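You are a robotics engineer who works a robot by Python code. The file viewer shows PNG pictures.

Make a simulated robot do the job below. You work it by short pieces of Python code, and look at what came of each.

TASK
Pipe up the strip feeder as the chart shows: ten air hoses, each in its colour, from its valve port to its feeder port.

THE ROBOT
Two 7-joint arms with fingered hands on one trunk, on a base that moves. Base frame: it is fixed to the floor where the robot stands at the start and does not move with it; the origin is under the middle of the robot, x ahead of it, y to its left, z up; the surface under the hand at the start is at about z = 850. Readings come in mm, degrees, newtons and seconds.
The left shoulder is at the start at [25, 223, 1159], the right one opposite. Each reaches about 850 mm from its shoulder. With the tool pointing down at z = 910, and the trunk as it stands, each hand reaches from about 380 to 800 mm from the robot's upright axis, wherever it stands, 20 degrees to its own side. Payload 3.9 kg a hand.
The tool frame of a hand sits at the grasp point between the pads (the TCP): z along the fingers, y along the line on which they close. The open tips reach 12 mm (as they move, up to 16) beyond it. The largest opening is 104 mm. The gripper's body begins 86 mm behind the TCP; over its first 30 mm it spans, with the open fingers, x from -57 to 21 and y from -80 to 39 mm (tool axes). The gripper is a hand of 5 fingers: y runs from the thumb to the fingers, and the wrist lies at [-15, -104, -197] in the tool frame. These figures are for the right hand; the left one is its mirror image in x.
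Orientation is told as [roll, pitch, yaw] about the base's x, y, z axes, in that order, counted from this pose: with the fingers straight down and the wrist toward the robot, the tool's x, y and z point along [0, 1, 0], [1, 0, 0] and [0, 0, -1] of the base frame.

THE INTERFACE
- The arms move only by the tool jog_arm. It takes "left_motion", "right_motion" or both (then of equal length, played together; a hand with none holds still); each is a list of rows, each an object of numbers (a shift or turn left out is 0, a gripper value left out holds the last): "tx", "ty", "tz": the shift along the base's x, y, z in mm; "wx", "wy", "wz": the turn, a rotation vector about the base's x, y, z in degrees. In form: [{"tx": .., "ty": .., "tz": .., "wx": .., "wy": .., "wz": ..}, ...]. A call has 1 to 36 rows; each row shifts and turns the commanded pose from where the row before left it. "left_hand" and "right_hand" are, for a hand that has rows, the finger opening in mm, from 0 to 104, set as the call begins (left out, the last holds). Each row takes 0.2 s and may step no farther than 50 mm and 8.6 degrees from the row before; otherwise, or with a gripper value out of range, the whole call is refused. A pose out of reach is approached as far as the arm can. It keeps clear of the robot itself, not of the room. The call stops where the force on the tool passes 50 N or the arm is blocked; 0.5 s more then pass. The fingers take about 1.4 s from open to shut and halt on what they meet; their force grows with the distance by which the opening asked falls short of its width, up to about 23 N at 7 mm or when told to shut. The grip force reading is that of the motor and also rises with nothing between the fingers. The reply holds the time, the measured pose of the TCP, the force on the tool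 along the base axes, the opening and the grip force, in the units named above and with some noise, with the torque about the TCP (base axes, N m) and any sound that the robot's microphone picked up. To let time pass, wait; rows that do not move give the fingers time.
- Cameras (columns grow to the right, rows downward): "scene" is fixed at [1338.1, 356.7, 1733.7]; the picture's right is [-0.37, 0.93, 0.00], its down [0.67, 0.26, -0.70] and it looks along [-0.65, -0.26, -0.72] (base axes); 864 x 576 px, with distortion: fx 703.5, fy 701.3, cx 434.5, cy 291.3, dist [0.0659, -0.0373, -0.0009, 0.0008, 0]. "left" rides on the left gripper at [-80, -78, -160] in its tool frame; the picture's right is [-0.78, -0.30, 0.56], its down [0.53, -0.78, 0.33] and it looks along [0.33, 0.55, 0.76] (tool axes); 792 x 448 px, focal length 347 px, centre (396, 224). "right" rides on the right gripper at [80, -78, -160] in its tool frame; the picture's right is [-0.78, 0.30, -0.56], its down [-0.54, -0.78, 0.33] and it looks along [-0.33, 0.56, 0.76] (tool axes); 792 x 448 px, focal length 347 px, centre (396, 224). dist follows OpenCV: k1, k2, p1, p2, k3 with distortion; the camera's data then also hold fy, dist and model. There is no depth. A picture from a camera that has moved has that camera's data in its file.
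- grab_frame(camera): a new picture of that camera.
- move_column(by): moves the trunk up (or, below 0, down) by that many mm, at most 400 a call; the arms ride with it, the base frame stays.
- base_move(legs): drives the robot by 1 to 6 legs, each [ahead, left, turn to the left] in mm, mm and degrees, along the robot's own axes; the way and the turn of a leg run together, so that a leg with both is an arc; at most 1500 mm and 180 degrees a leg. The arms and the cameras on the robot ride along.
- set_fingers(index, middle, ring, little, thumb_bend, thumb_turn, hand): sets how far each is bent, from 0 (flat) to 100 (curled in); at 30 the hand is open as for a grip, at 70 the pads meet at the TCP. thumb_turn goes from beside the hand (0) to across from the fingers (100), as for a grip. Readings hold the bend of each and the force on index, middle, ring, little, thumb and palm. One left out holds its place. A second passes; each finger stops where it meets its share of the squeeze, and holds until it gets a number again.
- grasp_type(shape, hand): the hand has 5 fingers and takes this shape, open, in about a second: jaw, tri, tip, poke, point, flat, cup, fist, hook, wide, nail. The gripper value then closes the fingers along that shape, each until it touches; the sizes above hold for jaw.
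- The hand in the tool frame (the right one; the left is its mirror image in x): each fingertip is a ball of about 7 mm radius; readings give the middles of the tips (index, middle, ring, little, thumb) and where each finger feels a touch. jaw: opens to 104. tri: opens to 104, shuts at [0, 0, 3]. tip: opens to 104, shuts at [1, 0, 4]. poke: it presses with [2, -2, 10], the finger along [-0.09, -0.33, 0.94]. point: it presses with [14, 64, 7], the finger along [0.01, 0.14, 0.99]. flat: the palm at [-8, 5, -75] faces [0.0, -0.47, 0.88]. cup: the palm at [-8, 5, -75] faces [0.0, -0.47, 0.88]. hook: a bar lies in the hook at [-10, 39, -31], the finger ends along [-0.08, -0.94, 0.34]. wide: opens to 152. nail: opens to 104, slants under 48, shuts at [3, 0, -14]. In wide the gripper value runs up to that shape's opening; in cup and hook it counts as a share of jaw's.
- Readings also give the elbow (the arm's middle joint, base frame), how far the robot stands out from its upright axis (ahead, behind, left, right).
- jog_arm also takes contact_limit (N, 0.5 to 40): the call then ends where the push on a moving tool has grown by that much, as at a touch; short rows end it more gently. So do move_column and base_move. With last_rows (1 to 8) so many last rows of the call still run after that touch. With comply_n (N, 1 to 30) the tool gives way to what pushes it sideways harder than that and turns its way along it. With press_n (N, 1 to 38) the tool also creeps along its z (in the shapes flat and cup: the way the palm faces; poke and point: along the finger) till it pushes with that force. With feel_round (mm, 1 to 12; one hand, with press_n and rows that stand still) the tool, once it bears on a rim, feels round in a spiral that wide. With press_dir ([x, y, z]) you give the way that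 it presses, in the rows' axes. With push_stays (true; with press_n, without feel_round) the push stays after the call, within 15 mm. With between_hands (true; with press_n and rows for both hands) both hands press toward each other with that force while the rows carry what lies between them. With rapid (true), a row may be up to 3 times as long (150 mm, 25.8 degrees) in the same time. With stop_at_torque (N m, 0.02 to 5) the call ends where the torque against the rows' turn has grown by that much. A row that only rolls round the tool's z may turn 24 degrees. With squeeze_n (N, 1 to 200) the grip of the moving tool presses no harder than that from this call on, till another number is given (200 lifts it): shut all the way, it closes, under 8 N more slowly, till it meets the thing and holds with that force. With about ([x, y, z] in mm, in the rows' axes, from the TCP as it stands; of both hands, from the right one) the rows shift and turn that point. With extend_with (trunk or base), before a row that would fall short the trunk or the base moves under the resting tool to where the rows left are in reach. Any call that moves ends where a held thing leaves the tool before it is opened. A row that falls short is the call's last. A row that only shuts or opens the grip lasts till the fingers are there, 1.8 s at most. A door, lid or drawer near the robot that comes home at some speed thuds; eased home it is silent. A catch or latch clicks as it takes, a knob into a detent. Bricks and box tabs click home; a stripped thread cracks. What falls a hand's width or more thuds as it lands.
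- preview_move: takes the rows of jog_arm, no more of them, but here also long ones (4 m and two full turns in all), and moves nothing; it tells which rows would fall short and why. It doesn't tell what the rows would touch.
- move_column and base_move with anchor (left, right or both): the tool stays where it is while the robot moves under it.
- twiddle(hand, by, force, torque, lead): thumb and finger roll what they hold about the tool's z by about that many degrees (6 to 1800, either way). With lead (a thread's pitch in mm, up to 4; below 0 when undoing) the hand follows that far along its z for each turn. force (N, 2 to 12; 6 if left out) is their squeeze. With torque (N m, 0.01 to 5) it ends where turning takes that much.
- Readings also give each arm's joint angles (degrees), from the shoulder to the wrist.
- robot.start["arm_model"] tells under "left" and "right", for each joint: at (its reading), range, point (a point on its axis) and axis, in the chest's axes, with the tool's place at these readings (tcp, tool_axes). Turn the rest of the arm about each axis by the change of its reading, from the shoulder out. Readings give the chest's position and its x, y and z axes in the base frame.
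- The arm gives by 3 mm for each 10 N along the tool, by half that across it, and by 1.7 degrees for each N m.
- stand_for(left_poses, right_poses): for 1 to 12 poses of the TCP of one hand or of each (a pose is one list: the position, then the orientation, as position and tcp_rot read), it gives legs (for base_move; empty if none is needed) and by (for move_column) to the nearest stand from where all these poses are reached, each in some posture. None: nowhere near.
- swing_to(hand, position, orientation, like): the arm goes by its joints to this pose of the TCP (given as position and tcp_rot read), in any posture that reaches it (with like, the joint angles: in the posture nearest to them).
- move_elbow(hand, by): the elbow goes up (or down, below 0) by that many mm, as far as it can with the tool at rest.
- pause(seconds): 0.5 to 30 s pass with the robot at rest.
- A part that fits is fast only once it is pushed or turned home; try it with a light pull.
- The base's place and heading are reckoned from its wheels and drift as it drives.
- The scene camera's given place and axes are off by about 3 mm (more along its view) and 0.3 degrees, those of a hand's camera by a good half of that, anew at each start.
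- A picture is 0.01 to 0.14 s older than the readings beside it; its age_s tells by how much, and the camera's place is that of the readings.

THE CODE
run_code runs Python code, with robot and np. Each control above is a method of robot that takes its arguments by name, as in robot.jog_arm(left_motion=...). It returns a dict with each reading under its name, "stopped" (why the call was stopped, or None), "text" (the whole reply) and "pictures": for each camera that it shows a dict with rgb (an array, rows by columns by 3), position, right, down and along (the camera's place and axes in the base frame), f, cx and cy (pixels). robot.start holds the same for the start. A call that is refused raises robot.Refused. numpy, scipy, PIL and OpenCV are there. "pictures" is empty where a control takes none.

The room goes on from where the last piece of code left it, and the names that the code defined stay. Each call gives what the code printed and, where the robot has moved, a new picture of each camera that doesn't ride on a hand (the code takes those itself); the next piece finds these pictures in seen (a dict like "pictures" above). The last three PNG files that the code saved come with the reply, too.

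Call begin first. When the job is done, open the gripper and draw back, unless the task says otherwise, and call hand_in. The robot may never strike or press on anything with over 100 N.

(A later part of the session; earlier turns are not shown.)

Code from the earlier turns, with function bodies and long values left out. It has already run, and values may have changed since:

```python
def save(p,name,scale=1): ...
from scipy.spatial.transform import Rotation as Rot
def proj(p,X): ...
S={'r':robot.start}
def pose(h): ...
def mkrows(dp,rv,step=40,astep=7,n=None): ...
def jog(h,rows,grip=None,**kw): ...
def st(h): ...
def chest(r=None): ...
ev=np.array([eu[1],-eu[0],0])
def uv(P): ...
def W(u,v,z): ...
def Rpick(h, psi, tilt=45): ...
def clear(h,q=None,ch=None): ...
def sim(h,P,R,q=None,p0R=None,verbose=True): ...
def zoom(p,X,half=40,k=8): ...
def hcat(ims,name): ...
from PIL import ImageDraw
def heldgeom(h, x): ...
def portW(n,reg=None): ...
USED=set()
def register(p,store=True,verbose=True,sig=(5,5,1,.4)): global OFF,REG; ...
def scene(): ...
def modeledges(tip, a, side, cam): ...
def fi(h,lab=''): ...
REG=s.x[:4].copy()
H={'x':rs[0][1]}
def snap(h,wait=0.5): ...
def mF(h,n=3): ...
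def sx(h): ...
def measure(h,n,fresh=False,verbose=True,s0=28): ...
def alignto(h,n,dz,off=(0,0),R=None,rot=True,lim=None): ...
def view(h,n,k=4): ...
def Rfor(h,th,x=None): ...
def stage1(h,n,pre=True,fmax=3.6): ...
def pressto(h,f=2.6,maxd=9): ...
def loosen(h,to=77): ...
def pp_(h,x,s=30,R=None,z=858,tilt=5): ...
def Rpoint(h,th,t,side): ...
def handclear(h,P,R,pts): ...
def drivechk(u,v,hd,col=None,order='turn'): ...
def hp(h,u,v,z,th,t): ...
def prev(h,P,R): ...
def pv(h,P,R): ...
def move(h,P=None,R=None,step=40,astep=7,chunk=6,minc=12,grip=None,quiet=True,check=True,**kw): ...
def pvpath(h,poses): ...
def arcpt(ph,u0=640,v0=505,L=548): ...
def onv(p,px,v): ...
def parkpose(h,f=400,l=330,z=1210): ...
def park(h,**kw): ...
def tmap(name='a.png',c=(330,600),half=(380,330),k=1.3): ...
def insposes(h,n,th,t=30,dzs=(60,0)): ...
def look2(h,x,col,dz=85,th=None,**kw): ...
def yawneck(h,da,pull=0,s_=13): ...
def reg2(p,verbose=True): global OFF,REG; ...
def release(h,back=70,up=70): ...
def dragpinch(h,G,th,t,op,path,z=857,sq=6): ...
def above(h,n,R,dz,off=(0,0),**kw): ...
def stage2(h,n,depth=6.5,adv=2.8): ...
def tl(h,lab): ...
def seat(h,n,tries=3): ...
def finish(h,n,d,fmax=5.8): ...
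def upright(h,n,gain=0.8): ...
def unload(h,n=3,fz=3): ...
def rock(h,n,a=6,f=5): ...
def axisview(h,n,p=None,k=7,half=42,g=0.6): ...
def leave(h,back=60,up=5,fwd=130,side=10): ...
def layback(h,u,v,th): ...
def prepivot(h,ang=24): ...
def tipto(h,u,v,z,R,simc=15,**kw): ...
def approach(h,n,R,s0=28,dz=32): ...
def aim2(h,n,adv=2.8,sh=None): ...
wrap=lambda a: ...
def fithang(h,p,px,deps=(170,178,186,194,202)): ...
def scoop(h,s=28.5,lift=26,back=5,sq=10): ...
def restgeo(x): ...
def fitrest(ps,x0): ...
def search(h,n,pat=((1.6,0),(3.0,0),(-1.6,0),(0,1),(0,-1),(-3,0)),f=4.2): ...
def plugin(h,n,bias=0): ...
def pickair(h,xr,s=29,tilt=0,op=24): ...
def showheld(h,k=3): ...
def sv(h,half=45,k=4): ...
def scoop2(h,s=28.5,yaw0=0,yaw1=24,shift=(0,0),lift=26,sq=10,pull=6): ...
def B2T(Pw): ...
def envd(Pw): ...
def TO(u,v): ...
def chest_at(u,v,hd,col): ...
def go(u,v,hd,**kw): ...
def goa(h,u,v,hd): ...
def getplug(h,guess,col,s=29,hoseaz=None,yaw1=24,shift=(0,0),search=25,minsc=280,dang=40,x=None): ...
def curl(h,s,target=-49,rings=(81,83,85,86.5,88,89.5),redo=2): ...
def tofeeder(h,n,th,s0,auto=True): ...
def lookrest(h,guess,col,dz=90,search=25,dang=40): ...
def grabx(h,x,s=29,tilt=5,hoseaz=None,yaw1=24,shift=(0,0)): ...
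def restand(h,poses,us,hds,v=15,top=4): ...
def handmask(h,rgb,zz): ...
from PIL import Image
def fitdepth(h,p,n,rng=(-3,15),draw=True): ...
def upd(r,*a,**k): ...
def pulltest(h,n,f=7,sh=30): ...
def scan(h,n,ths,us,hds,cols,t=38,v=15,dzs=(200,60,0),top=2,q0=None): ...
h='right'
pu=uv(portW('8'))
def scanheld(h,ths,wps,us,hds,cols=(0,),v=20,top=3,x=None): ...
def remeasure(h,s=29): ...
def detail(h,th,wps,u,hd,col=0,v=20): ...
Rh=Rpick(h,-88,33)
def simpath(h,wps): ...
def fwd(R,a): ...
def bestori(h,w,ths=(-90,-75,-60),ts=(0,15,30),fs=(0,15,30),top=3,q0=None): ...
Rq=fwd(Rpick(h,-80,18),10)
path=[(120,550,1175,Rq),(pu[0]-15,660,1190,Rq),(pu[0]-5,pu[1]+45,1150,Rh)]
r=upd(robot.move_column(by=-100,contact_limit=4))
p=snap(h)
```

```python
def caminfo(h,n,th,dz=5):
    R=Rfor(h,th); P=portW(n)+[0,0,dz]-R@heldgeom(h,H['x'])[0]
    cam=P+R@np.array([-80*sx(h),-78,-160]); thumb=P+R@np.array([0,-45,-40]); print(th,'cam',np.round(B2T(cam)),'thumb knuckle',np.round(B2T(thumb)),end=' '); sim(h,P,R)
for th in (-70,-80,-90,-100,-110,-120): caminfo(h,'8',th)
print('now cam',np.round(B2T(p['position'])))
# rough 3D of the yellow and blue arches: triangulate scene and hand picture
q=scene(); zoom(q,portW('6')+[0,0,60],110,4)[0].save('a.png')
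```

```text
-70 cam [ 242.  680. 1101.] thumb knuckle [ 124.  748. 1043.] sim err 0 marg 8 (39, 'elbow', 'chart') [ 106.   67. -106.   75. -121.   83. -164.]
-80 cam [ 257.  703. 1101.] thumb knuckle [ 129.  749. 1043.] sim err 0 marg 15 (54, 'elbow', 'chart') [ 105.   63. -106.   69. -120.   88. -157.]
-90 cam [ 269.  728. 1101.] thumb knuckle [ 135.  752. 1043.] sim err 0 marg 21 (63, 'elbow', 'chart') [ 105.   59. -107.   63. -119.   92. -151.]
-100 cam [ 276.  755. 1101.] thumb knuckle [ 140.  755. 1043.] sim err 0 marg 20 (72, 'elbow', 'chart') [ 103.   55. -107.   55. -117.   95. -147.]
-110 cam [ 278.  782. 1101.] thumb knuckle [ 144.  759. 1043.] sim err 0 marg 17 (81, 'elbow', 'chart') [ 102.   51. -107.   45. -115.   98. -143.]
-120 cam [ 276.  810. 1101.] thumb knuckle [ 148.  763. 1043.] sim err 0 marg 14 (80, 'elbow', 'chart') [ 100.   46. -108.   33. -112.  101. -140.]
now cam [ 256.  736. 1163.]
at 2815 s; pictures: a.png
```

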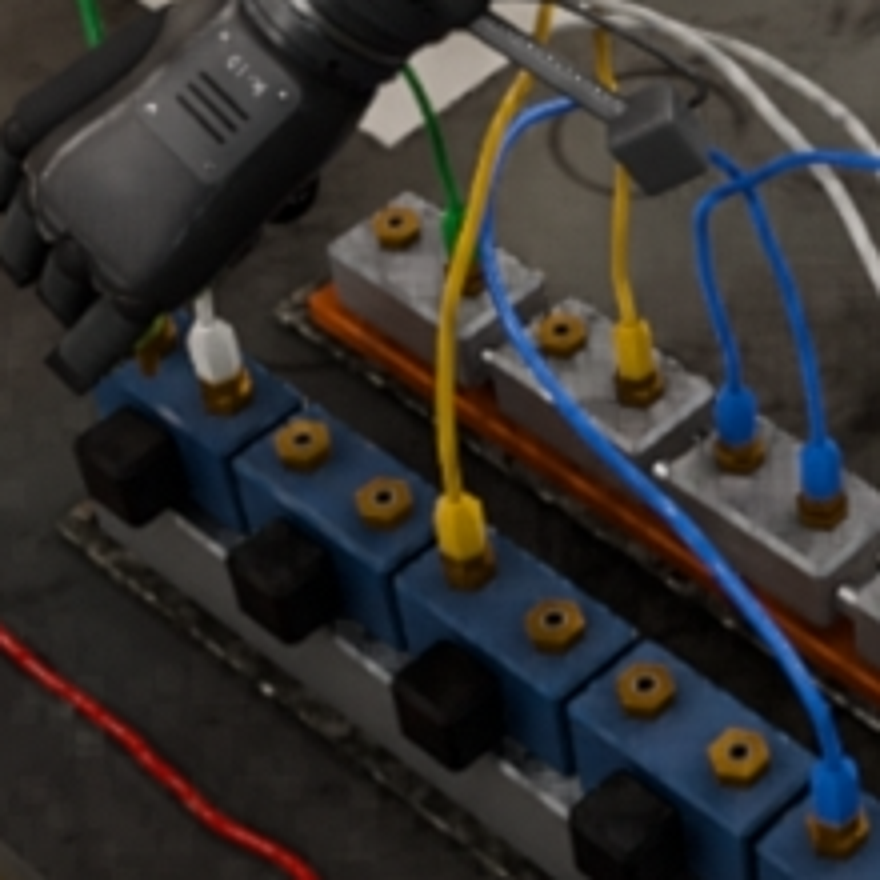

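```python
def Rb(h,th,fb):
    x=H['x'].copy(); x[5]*=fb; return Rfor(h,th,x)
path=[(pu[0]+4,pu[1]+45,1050,Rb(h,-108,0.3)),(pu[0]+4,pu[1]+40,1000,Rb(h,-108,0.4)),(pu[0],pu[1]+5,1000,Rb(h,-102,1)),(pu[0],pu[1],995,Rb(h,-95,1))]
simpath(h,path)
for w_ in path: print(np.round(B2T(W(*w_[:3])-w_[3]@heldgeom(h,H['x'])[0]+w_[3]@np.array([80,-78,-160]))))
```

```text
[  81.  815. 1050.] sim err 0 marg 19 (96, 'elbow', 'chart') [ 108.   46. -109.   40. -123.   96. -144.]
[  81.  810. 1000.] sim err 0 marg 21 (108, 'palm', 'valves') [ 105.   48. -112.   43. -119.   93. -140.]
[  77.  775. 1000.] sim err 0 marg 19 (108, 'elbow', 'chart') [ 108.   53. -112.   50. -114.   96. -148.]
[ 77. 770. 995.] sim err 0 marg 20 (91, 'elbow', 'chart') [ 109.   57. -112.   58. -115.   94. -150.]
[ 291.  797. 1164.]
[ 290.  796. 1116.]
[ 277.  765. 1126.]
[ 273.  741. 1121.]
at 2815 s; pictures: none, as the robot has not moved
```

```python
for i,w_ in enumerate(path[:3]):
    tipto(h,*w_,step=10,astep=3,check=False,contact_limit=4); fi(h); p=snap(h); reg2(p); save(p,'abc'[i]+'.png')
```

```text
[76.0, 100.0, 81.0, 83.0, 50.0, 100.0] idx [  5.6   5.3 -15.2] mid [ -7.4  -2.2 -58.9] th [  3.5 -15.8 -12.6] ff [7.4, 0.0, 0.1, 0.0, 8.7, 0.0] [[2.1, 2.2, -9.2], None, None, None, [1.5, -11.0, -6.3]] None
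reg [-42.6  -6.5  -0.4  -5. ] ['7', '8'] med res 0.12
 [76.0, 100.0, 81.0, 83.0, 50.0, 100.0] idx [  5.6   5.3 -15.2] mid [ -7.4  -2.2 -58.9] th [  3.5 -15.8 -12.6] ff [7.5, 0.0, 0.1, 0.0, 8.6, 0.0] [[2.8, 2.6, -9.6], None, None, None, [2.3, -10.9, -7.0]] None
reg [-44.8  -8.2  -2.5  -3.9] ['5', '8'] med res 0.04
 [76.0, 100.0, 82.0, 83.0, 50.0, 100.0] idx [  5.6   5.3 -15.2] mid [ -7.4  -2.2 -58.9] th [  3.5 -15.8 -12.6] ff [7.5, 0.0, 0.0, 0.0, 8.5, 0.0] [[2.8, 2.5, -9.8], None, None, None, [1.5, -11.1, -6.3]] None
reg [-45.1  -8.2  -2.4  -4. ] ['5', '8', 'H', 'K'] med res 0.04
at 2823 s; pictures: scene, a.png, b.png, c.png
```

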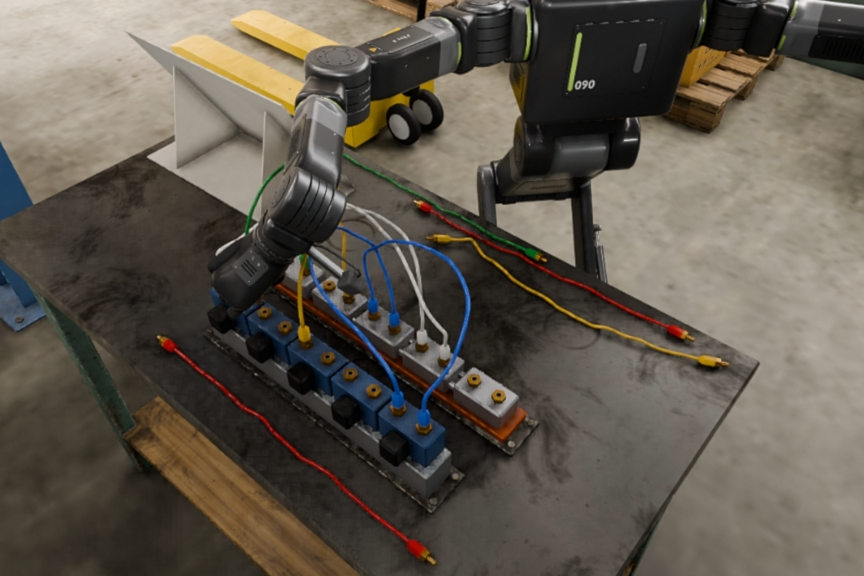

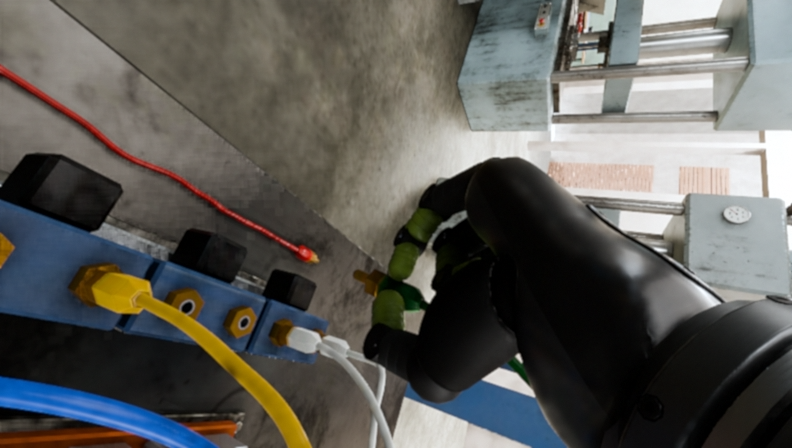

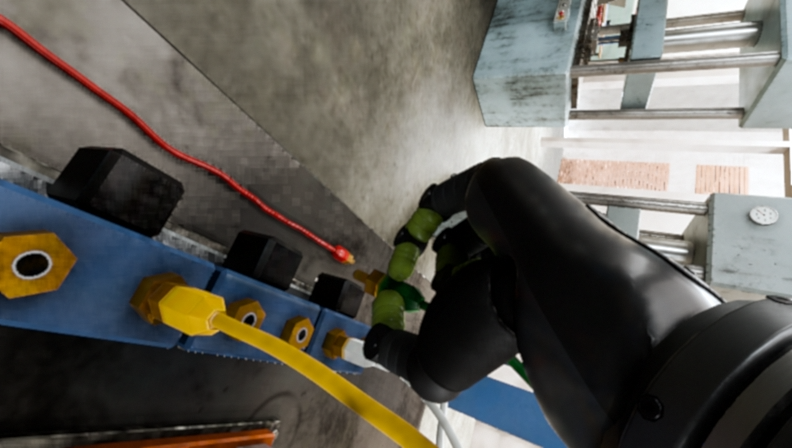

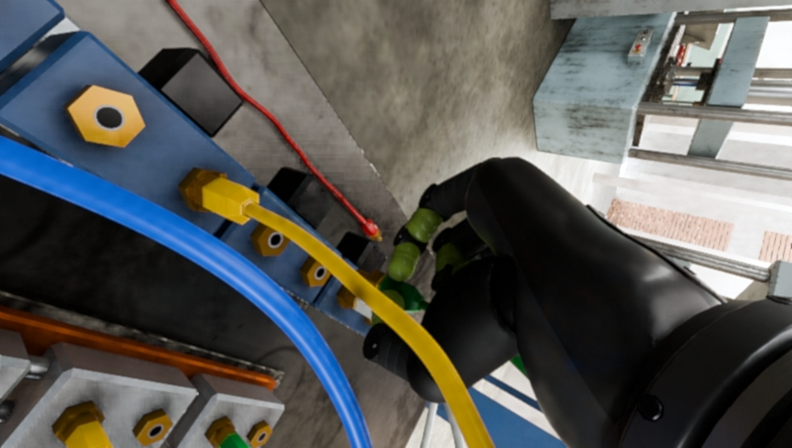

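```python
R=Rfor(h,-101); above(h,'8',R,12,step=6,check=False,contact_limit=4)
xs=H['x'].copy(); measure(h,'8'); fi(h); hcat(view(h,'8'),'a.png'); save(H['p'],'b.png')
```

```text
register: only ['H']
pin [ 2.8 -5.5 -8.8] held [  2.4  -6.7  -8.2  29.1 -36.8  17.2  30.3] score 107 tip-port [-0.3 -3.2 11.4] lean [ 0.7 -0.2]
 [76.0, 100.0, 82.0, 83.0, 50.0, 100.0] idx [  5.6   5.3 -15.2] mid [ -7.4  -2.2 -58.9] th [  3.5 -15.8 -12.6] ff [7.5, 0.0, 0.0, 0.0, 8.5, 0.0] [[2.0, 2.0, -10.6], None, None, None, [2.1, -11.6, -6.6]] None
at 2825 s; pictures: scene, a.png, b.png
```

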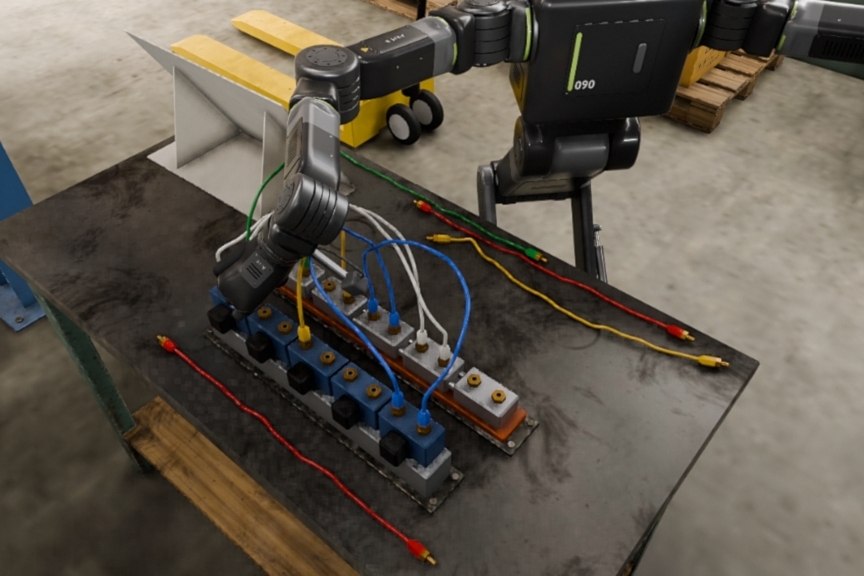

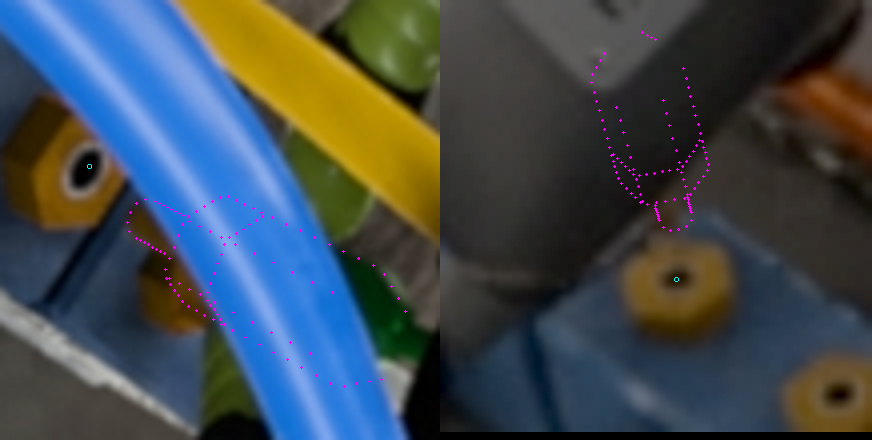

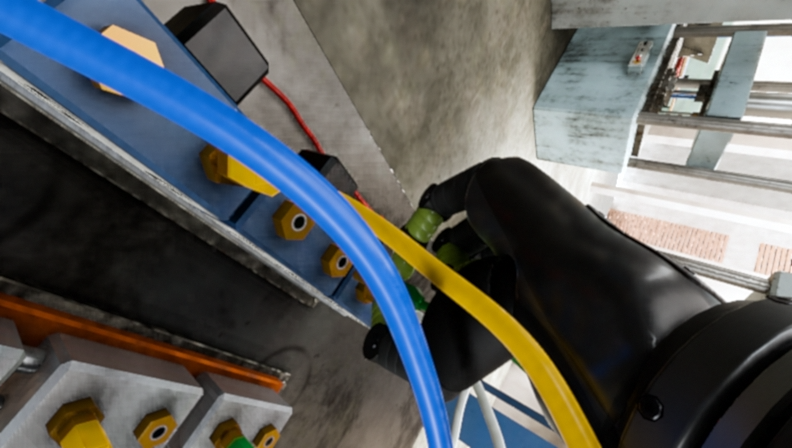

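```python
H['x']=xs.copy(); ims=[]
for th in (-94,-86):
    R=Rfor(h,th); above(h,'8',R,12,step=6,astep=2.5,check=False,contact_limit=4); p=snap(h); register(p); ims.append(Image.fromarray(p['rgb'])); st(h)
ims[0].save('a.png'); ims[1].save('b.png'); fi(h)
```

```text
reg [-45.9  -9.   -2.5  -4. ] ['5', '7', '8', 'H'] med res 0.09
right t 2826.8 pos [750.4, -183.1, 1001.5] rot [-36.0, 17.4, -22.2] F [-0.3, 0.5, -0.3] T [0.02, -0.02, -0.01] w 6.3 gf 8.1 ff [7.6, 0.0, 0.0, 0.0, 8.5, 0.0] q [100.0, 60.6, -97.3, 62.2, -123.3, 96.5, -150.9]
reg [-44.5  -9.1  -1.9  -4. ] ['7', '8', 'H'] med res 0.17
right t 2828.6 pos [750.5, -181.3, 1003.3] rot [-35.8, 17.0, -14.3] F [-0.2, -0.6, -0.6] T [0.01, 0.02, 0.01] w 6.3 gf 7.6 ff [7.5, 0.0, 0.0, 0.0, 8.6, 0.0] q [100.6, 63.7, -97.2, 68.2, -124.0, 93.6, -155.0]
 [76.0, 100.0, 82.0, 83.0, 50.0, 100.0] idx [  5.8   4.9 -14.1] mid [ -7.4  -2.2 -58.9] th [  3.5 -15.8 -12.6] ff [7.5, 0.0, 0.0, 0.0, 8.6, 0.0] [[2.4, 2.2, -10.3], None, None, None, [2.7, -10.8, -6.3]] None
at 2829 s; pictures: scene, a.png, b.png
```

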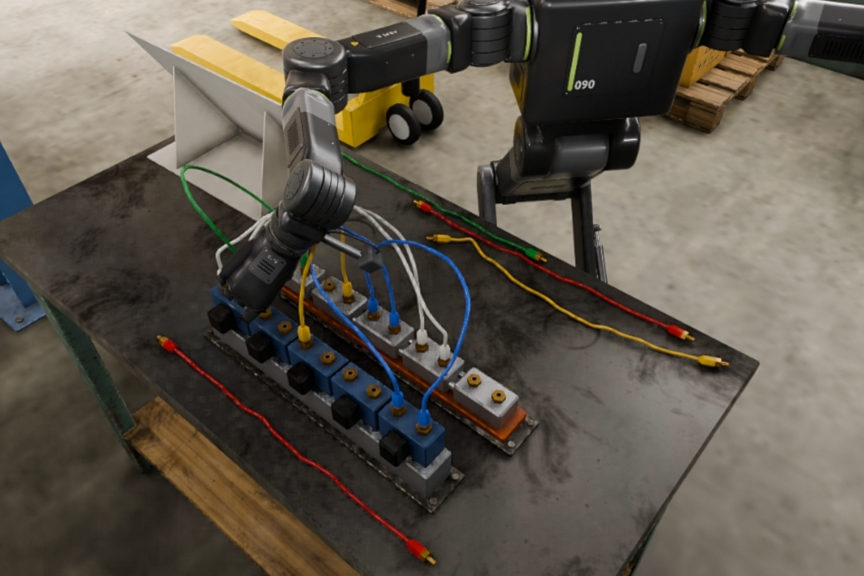

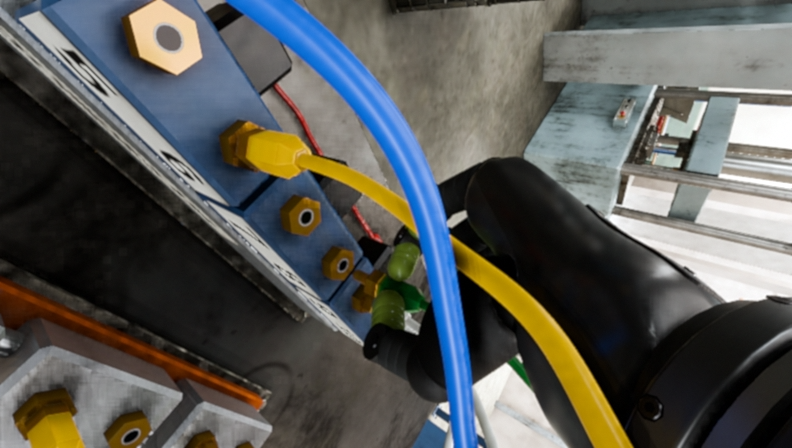

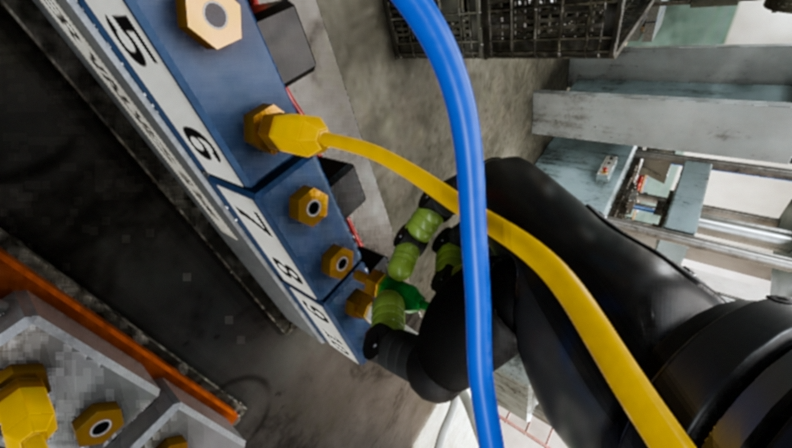

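```python
measure(h,'8',True,s0=29); alignto(h,'8',8,lim=3); e,au,sc=measure(h,'8'); hcat(view(h,'8'),'c.png')
if sc>140:
    d=stage1(h,'8',pre=False); fi(h); axisview(h,'8').save('b.png')
```

```text
reg [-44.6  -9.1  -1.9  -4. ] ['5', '7', '8', 'H'] med res 0.10
pin [ 2.2 -4.4 -8.4] held [  1.5  -5.9  -7.5  29.8 -34.5  16.7  15.3] score 180 tip-port [-2.4 -1.2 10.8] lean [-1.3 -0.2]
reg [-45.7  -9.6  -1.2  -4. ] ['5', '7', '8', 'H'] med res 0.09
pin [ 2.2 -4.4 -8.4] held [  1.7  -6.1  -7.6  29.6 -31.7  17.5  13.1] score 170 tip-port [-1.9  0.3  8.6] lean [-2.8  0.7]
reg [-44.9  -9.5  -1.5  -3.9] ['5', '7', '8'] med res 0.10
pin [ 2.2 -4.4 -8.4] held [  1.7  -5.7  -7.7  29.4 -31.6  17.5  16.1] score 169 tip-port [ 0.  -0.1  4.5] lean [-0.1  0.1]
STOPPED: stopped in row 6 (right hand): the force on the tool changed by as much as was asked; the commanded pose now lies on the row's line, as far along as the tool got
8 depth 0.8 lean -0.8 score 136
 [76.0, 100.0, 82.0, 83.0, 50.0, 100.0] idx [  6.4   5.2 -15. ] mid [ -7.4  -2.2 -58.9] th [  3.5 -15.8 -12.6] ff [8.1, 0.0, 0.1, 0.1, 9.0, 0.0] [[1.3, 2.2, -9.9], None, None, None, [2.6, -11.7, -6.8]] None
at 2838 s; pictures: scene, c.png, a.png, b.png
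```

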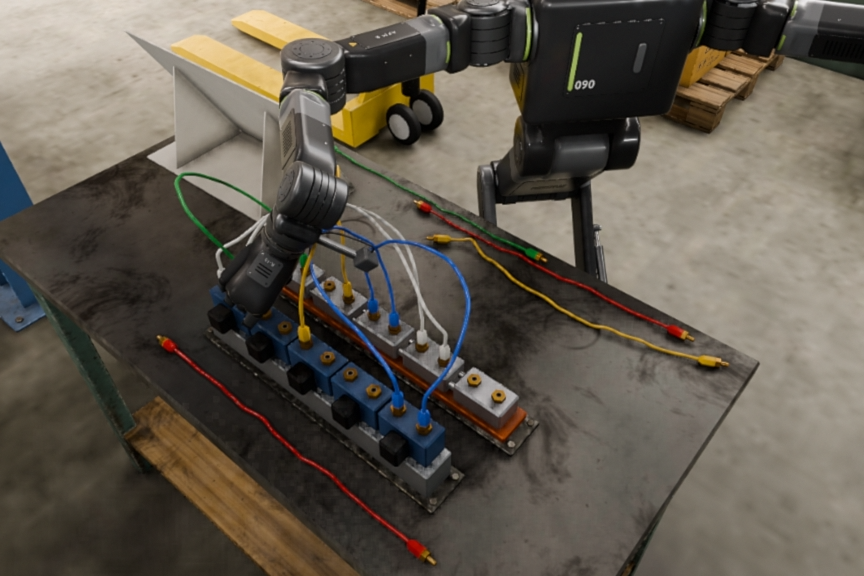

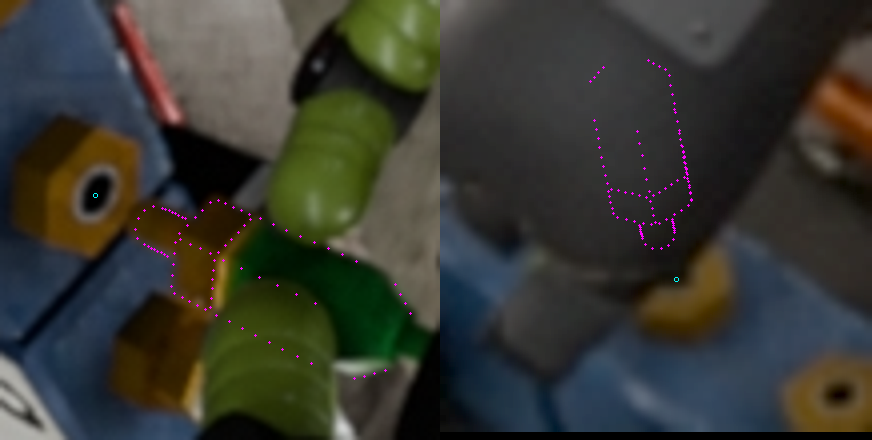

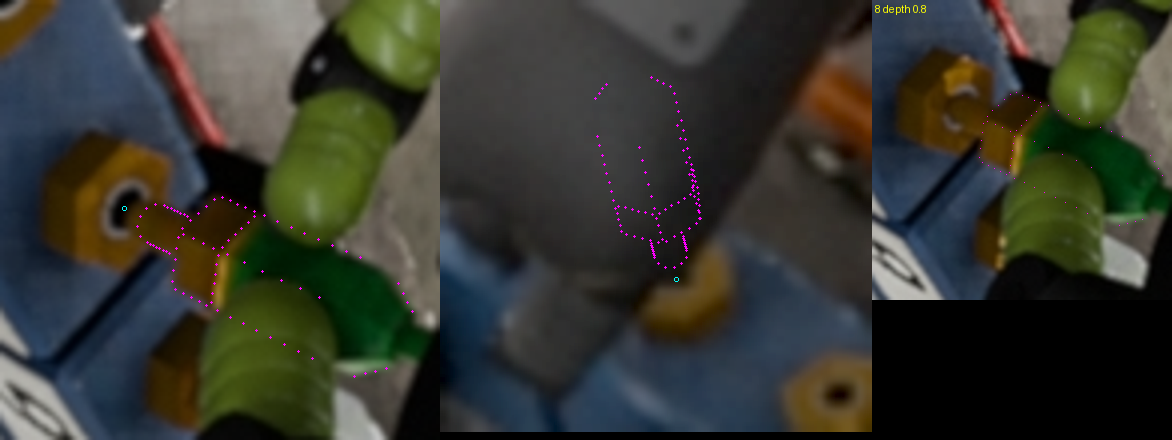

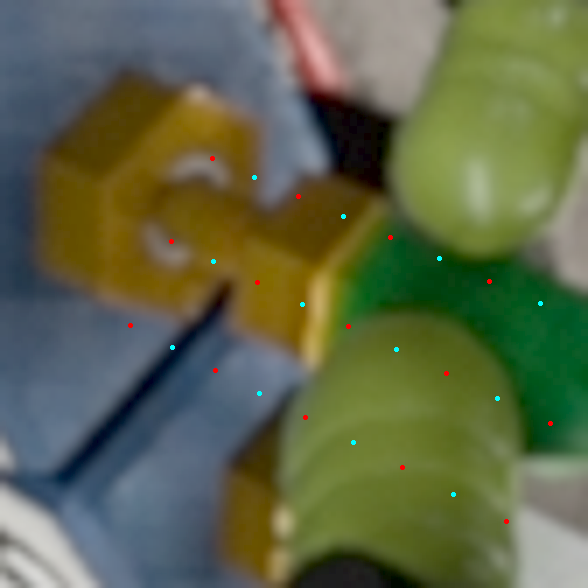

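```python
print(REG); USED.add('8')
p=snap(h); reg2(p)
unload(h,2,3); d,im=search(h,'8'); hcat([im,axisview(h,'8')],'a.png'); print(d,REG); fi(h)
```

```text
[-42.9  -9.3  -0.2  -5.1]
reg [-44.7  -8.5  -1.2  -3.9] ['5', '7'] med res 0.05
unloaded [ 0.1 -0.1  1.2]
8 depth 3.4 lean -0.7 score 125
 try 0 e 5.5 -0.4 down 10.5 [-0.1  0.1  5.1]
8 depth 1.9 lean -0.1 score 132
 try 1 e -2.2 0.2 down 3.0 [-0.   0.9  4.9]
STOPPED: stopped in row 4 (right hand): the held thing left the tool; the commanded pose is now the measured one
8 depth 1.3 lean -5.8 score 92
 try 2 e 5.3 -0.3 down 1.5 [0.3 0.1 0.2]
8 depth 9.1 lean 4.6 score 91
 try 3 e -3.1 -1.9 down 10.5 [-0.6  2.   4.3]
9.141891227052183 [-45.   -8.9  -1.1  -3.9]
 [78.0, 100.0, 83.0, 83.0, 100.0, 100.0] idx [  6.2  -0.4 -17.3] mid [ -7.4  -2.2 -58.9] th [  3.8 -11.6 -15.7] ff [0.0, 0.0, 1.9, 0.1, 6.0, 0.0] [None, None, [-20.2, 2.0, -22.6], None, [1.2, -5.5, -9.9]] None
at 2866 s; pictures: scene, a.png
```

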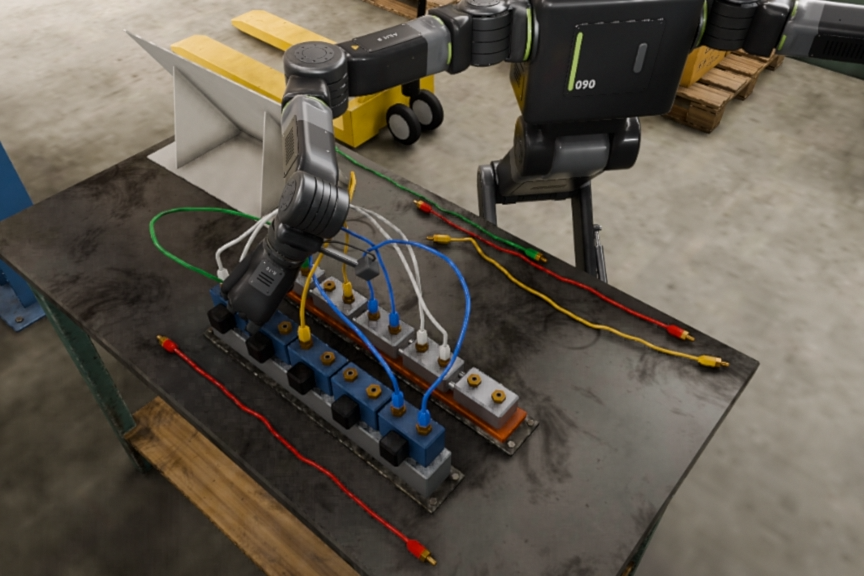

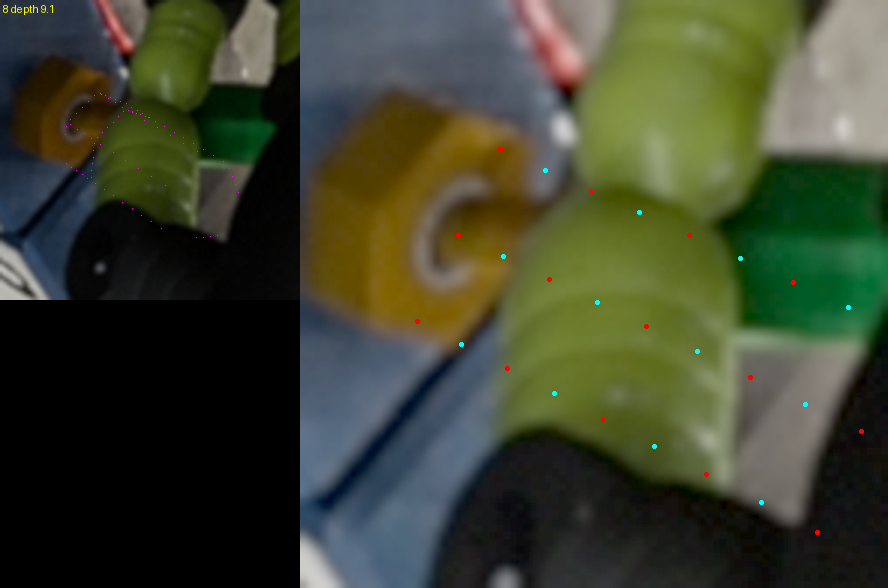

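```python
p=snap(h); save(p,'b.png'); st(h); print(mF(h,3)-H['F0']); print(S['r'][h+'_fingertips'],S['r'][h+'_touch'])
im=Image.fromarray(p['rgb'][200:340,320:470]).resize((1050,980),Image.BICUBIC)
Image.fromarray((255*(np.array(im)/255.)**0.55).astype(np.uint8)).save('a.png')
q=scene(); im=zoom(q,portW('8')+[0,0,30],90,5)[0]; Image.fromarray((255*(np.array(im)/255.)**0.6).astype(np.uint8)).save('c.png')
```

```text
right t 2866.9 pos [755.4, -176.1, 979.8] rot [-31.7, 17.2, -13.1] F [0.5, 2.8, 5.3] T [0.05, 0.02, -0.02] w 0.0 gf 4.1 ff [0.0, 0.0, 1.8, 0.1, 6.0, 0.1] q [97.5, 64.0, -95.7, 66.7, -121.7, 89.3, -154.1]
[-0.1  1.8  4.7]
[[6.2, -0.4, -17.3], [-7.4, -2.2, -58.9], [-24.7, -15.5, -27.3], [-34.7, -13.0, -34.1], [3.8, -11.6, -15.7]] [None, None, [-20.1, 2.3, -22.8], None, [1.9, -5.7, -9.9]]
at 2868 s; pictures: scene, b.png, a.png, c.png
```

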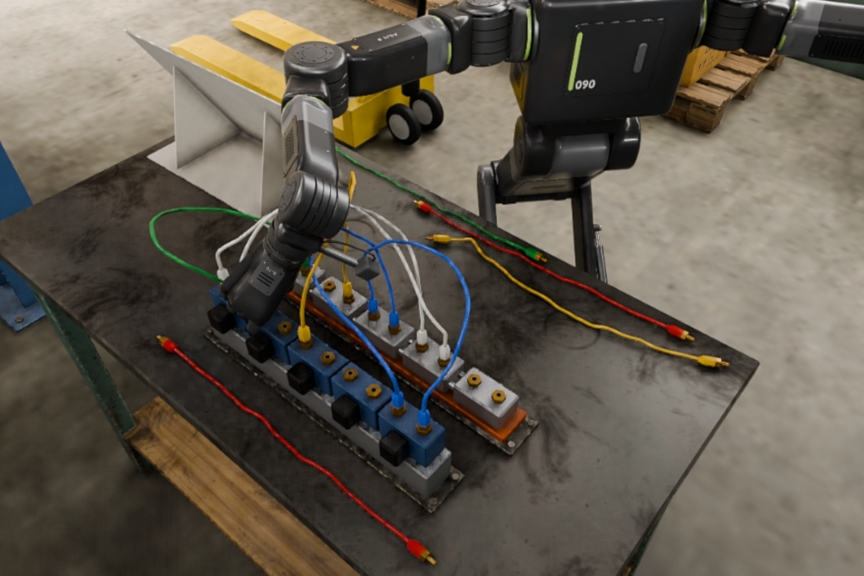

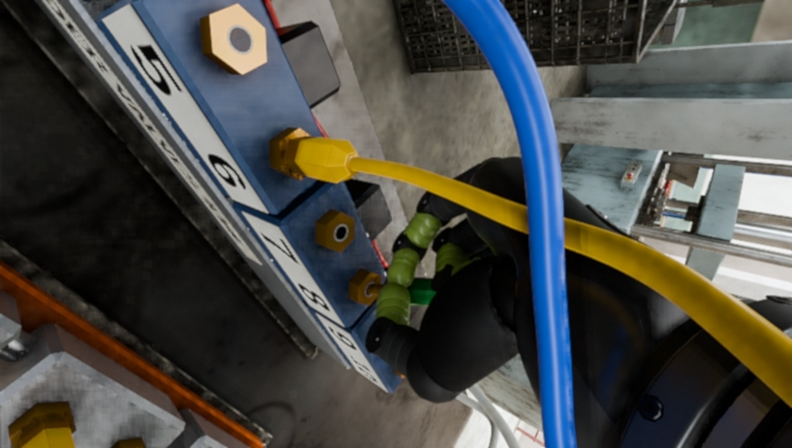

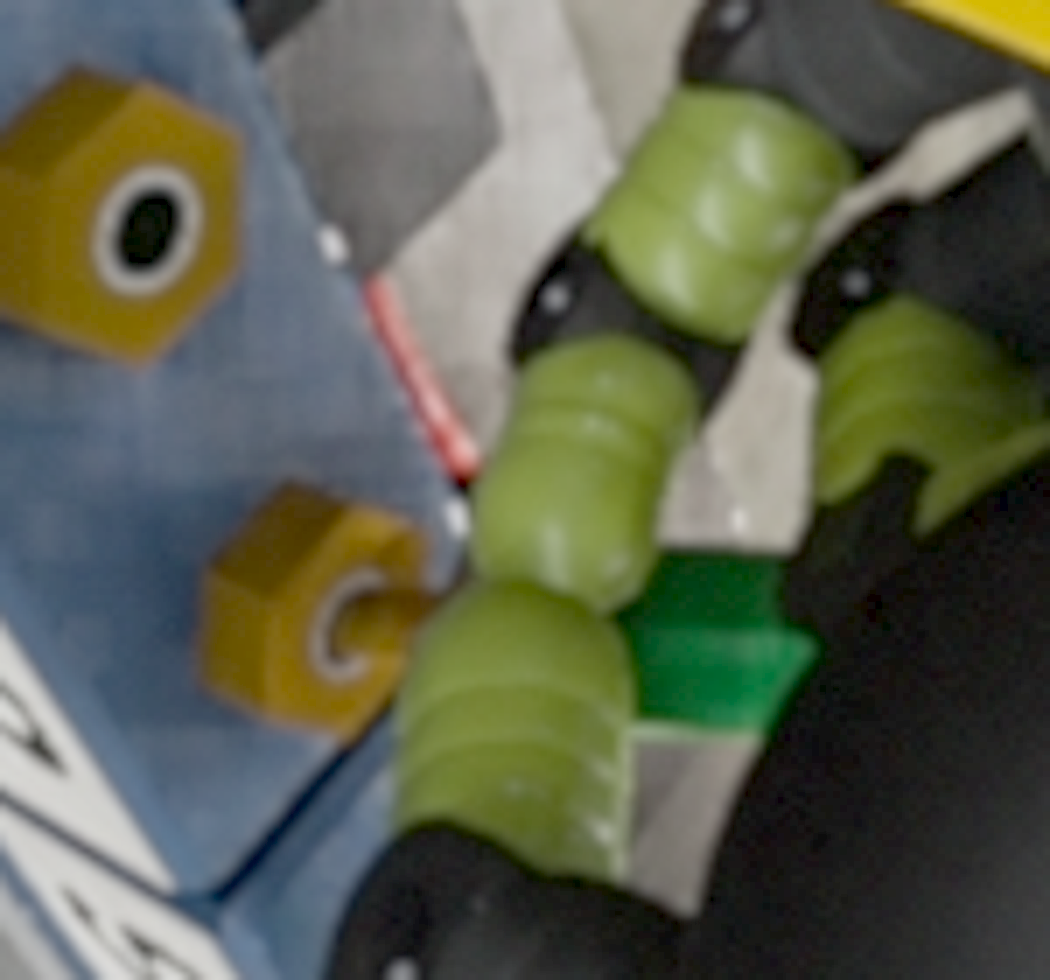

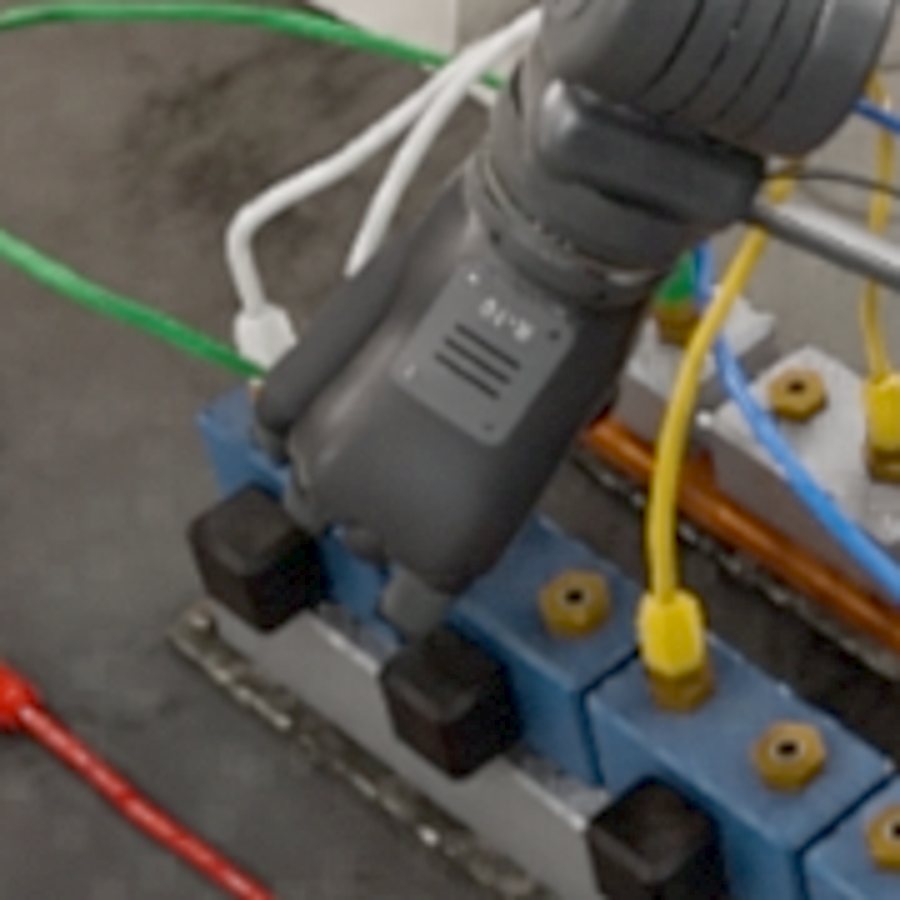

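```python
register(p); P,R=p['tool']; T=R.T@(portW('8')-P); print('port in tool',T)
ax=np.array([0.1,-0.2,-4.4]); a=T-ax; print(np.linalg.norm(a)); a/=np.linalg.norm(a); print('a tool',a,'a table',uv(R@a))
rg=np.array([-20.1,2.3,-22.8]); d=rg-T; print('ring touch along',-(d@a),'off',d-(d@a)*a)
ims=[]
for lu in (0,-15,-30,-45):
    best=None
    for lv in np.arange(0,45,1.):
        up=W(np.tan(np.radians(lu)),np.tan(np.radians(lv)),1); up/=np.linalg.norm(up)
        U=proj(p,[portW('8')+up*s for s in (25,35)]); e=abs(np.interp(422,U[:,0],U[:,1]) -291.5) if U[1,0]>U[0,0] else 99
        e=abs(U[0,1]+(U[1,1]-U[0,1])*(422-U[0,0])/(U[1,0]-U[0,0])-291.5)
        if best is None or e<best[0]: best=(e,lv,up)
    up=best[2]; at=-R.T@up; d1=np.array([1.9,-5.7,-9.9])-T; d2=rg-T
    print(lu,best[1],'thumb off %.1f at %.0f'%(np.linalg.norm(d1-(d1@at)*at),-(d1@at)),'ring off %.1f at %.0f'%(np.linalg.norm(d2-(d2@at)*at),-(d2@at)),np.round(at,2))
    im,zz=zoom(p,(395,285),45,4); im=Image.fromarray((255*(np.array(im)/255.)**0.55).astype(np.uint8)); dd=ImageDraw.Draw(im); side=np.cross(up,ev); side/=np.linalg.norm(side)
    for u_ in (proj(p,modeledges(portW('8')-up*1.5,-up,side,p['position'])[0])-np.array(zz[:2])+.5)*zz[2]: dd.point([u_[0],u_[1]],fill=(255,0,255))
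    ims.append(im)
hcat(ims,'a.png')
```

```text
reg [-44.9  -8.9  -1.1  -3.9] ['5', '7'] med res 0.05
port in tool [ 8.  -3.6  9.5]
16.31371788298836
a tool [ 0.5 -0.2  0.9] a table [-0.1 -0.5 -0.9]
ring touch along 42.263960284091695 off [-7.6 -2.8  3.7]
0 21.0 thumb off 6.6 at 19 ring off 6.4 at 43 [ 0.6 -0.1  0.8]
-15 30.0 thumb off 11.6 at 17 ring off 5.5 at 43 [ 0.7 -0.2  0.7]
-30 39.0 thumb off 15.3 at 14 ring off 15.7 at 40 [ 0.8 -0.3  0.5]
-45 44.0 thumb off 17.7 at 10 ring off 23.6 at 36 [ 0.9 -0.3  0.3]
at 2868 s; pictures: a.png
```

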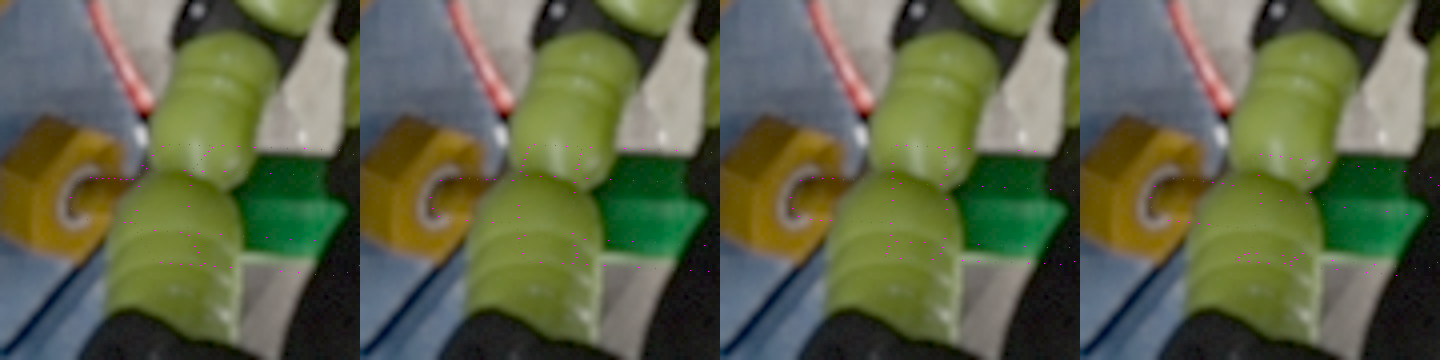

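```python
up=W(np.tan(np.radians(-4)),np.tan(np.radians(23)),1); up/=np.linalg.norm(up)
rv=Rot.align_vectors([[0,0,1]],[up])[0].as_rotvec(degrees=True); print(rv)
P,R=pose(h); Rn=Rot.from_rotvec(rv,degrees=True).as_matrix()@R; sim(h,portW('8')-Rn@T,Rn)
ims=[]
for k in range(3):
    P,R=pose(h); ab=[float(a) for a in (R@T)]
    r=jog(h,mkrows((0,0,0),rv/4,5,2)+[{}]*3,about=ab); F=np.array(r[h+'_mean force'])-H['F0']; print(uv(F),r[h+'_finger forces'],r[h+'_touch'])
    p=snap(h); register(p); P,R=p['tool']; print('port in tool',R.T@(portW('8')-P)); ims.append(axisview(h,'8',p,k=5))
    if r['stopped'] or F[2]<1 or np.linalg.norm(F)>10: break
hcat(ims,'a.png'); save(p,'b.png')
```

```text
[-10.8 -20.6   0. ]
sim err 0 marg 22 (16, 'elbow', 'chart') [  99.   71. -104.   89. -142.   88. -130.]
[ 1.4 -0.4  2.8] [3.9, 0.0, 1.9, 0.1, 4.2, 0.1] [[2.9, -4.2, -12.8], None, [-20.5, 3.5, -22.4], None, [1.7, -5.9, -10.4]]
reg [-45.9  -8.2  -2.9  -3.9] ['5', '7'] med res 0.09
port in tool [ 7.  -4.   8.2]
[ 1.7 -1.   2.4] [3.7, 0.0, 1.7, 0.0, 4.2, 0.1] [[2.8, -2.9, -13.4], None, [-21.5, 3.2, -23.1], None, [2.0, -5.7, -10.2]]
reg [-45.   -8.2  -2.1  -3.9] ['5', '7'] med res 0.08
port in tool [ 7.1 -4.2  8.2]
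[ 2.4 -0.2  0.2] [5.6, 0.0, 2.0, 0.0, 3.4, 0.1] [[1.9, -1.9, -11.6], None, [-20.3, 3.2, -23.0], None, [2.0, -6.3, -11.6]]
reg [-45.3  -8.8  -0.8  -3.9] ['5', '7'] med res 0.05
port in tool [ 7.4 -4.   8.1]
at 2875 s; pictures: scene, a.png, b.png
```

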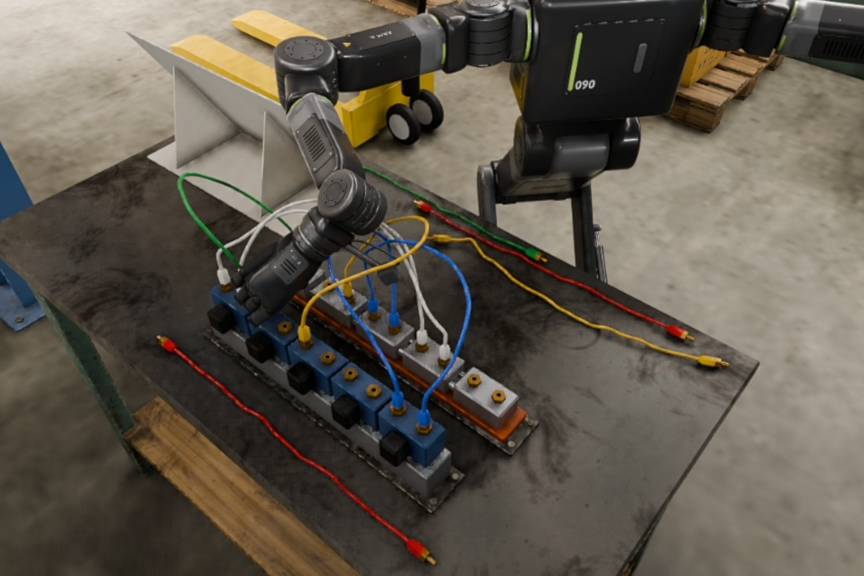

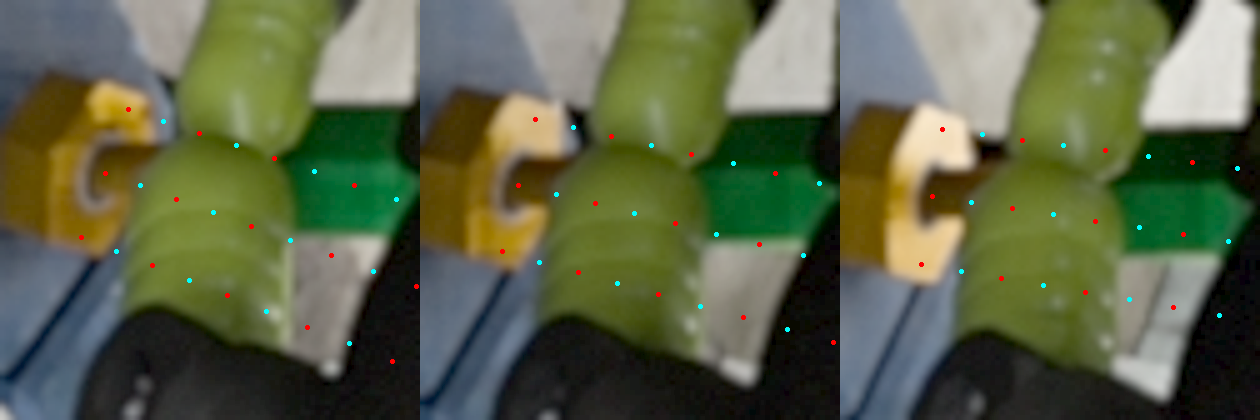

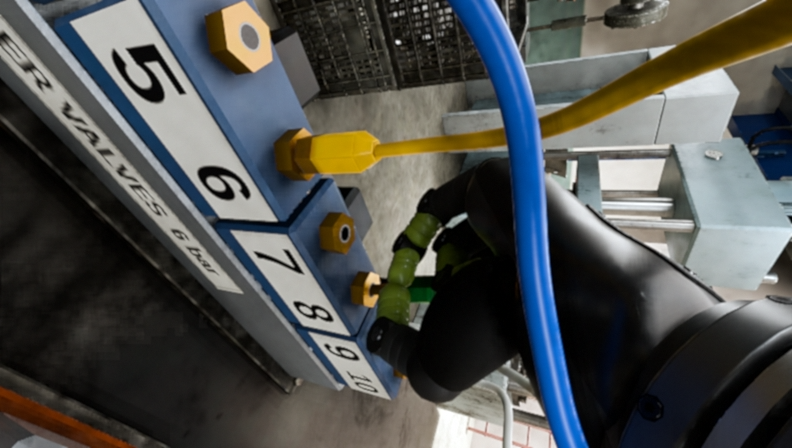

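```python
print(clear(h),S['r']['right_elbow'],B2T(S['r']['right_elbow']))
def touchavg(h,n=4):
    Ts=[]
    for i in range(n):
        upd(robot.pause(seconds=0.5)); Ts.append(S['r'][h+'_touch'])
    return [np.mean([t[k] for t in Ts if t and t[k] is not None],0) if any(t and t[k] is not None for t in Ts) else None for k in range(5)]
Ts=touchavg(h); p=snap(h); register(p); P,R=p['tool']; ft=np.array(S['r'][h+'_fingertips'])
for k in range(5):
    if Ts[k] is not None: print(k,Ts[k],'table rel port',uv(P+R@Ts[k]-portW('8')),'tip centre',uv(P+R@ft[k]-portW('8')))
axisview(h,'8',p,k=9).save('a.png')
```

```text
(14, 'elbow', 'chart') [430.1, -227.8, 1176.1] [ -50.2  507.4 1176.9]
reg [-45.3  -8.8  -0.8  -3.9] ['5', '7'] med res 0.03
0 [  2.2  -1.1 -12. ] table rel port [ 7.9  2.4 19.3] tip centre [14.1  3.4 20.6]
2 [-21.2   3.  -22.6] table rel port [-4.5  7.6 41.6] tip centre [-6.9 -8.5 47.4]
4 [  1.5  -5.9 -10.8] table rel port [ 6.2 -2.3 18.8] tip centre [10.5 -8.4 21.5]
at 2877 s; pictures: scene, a.png
```

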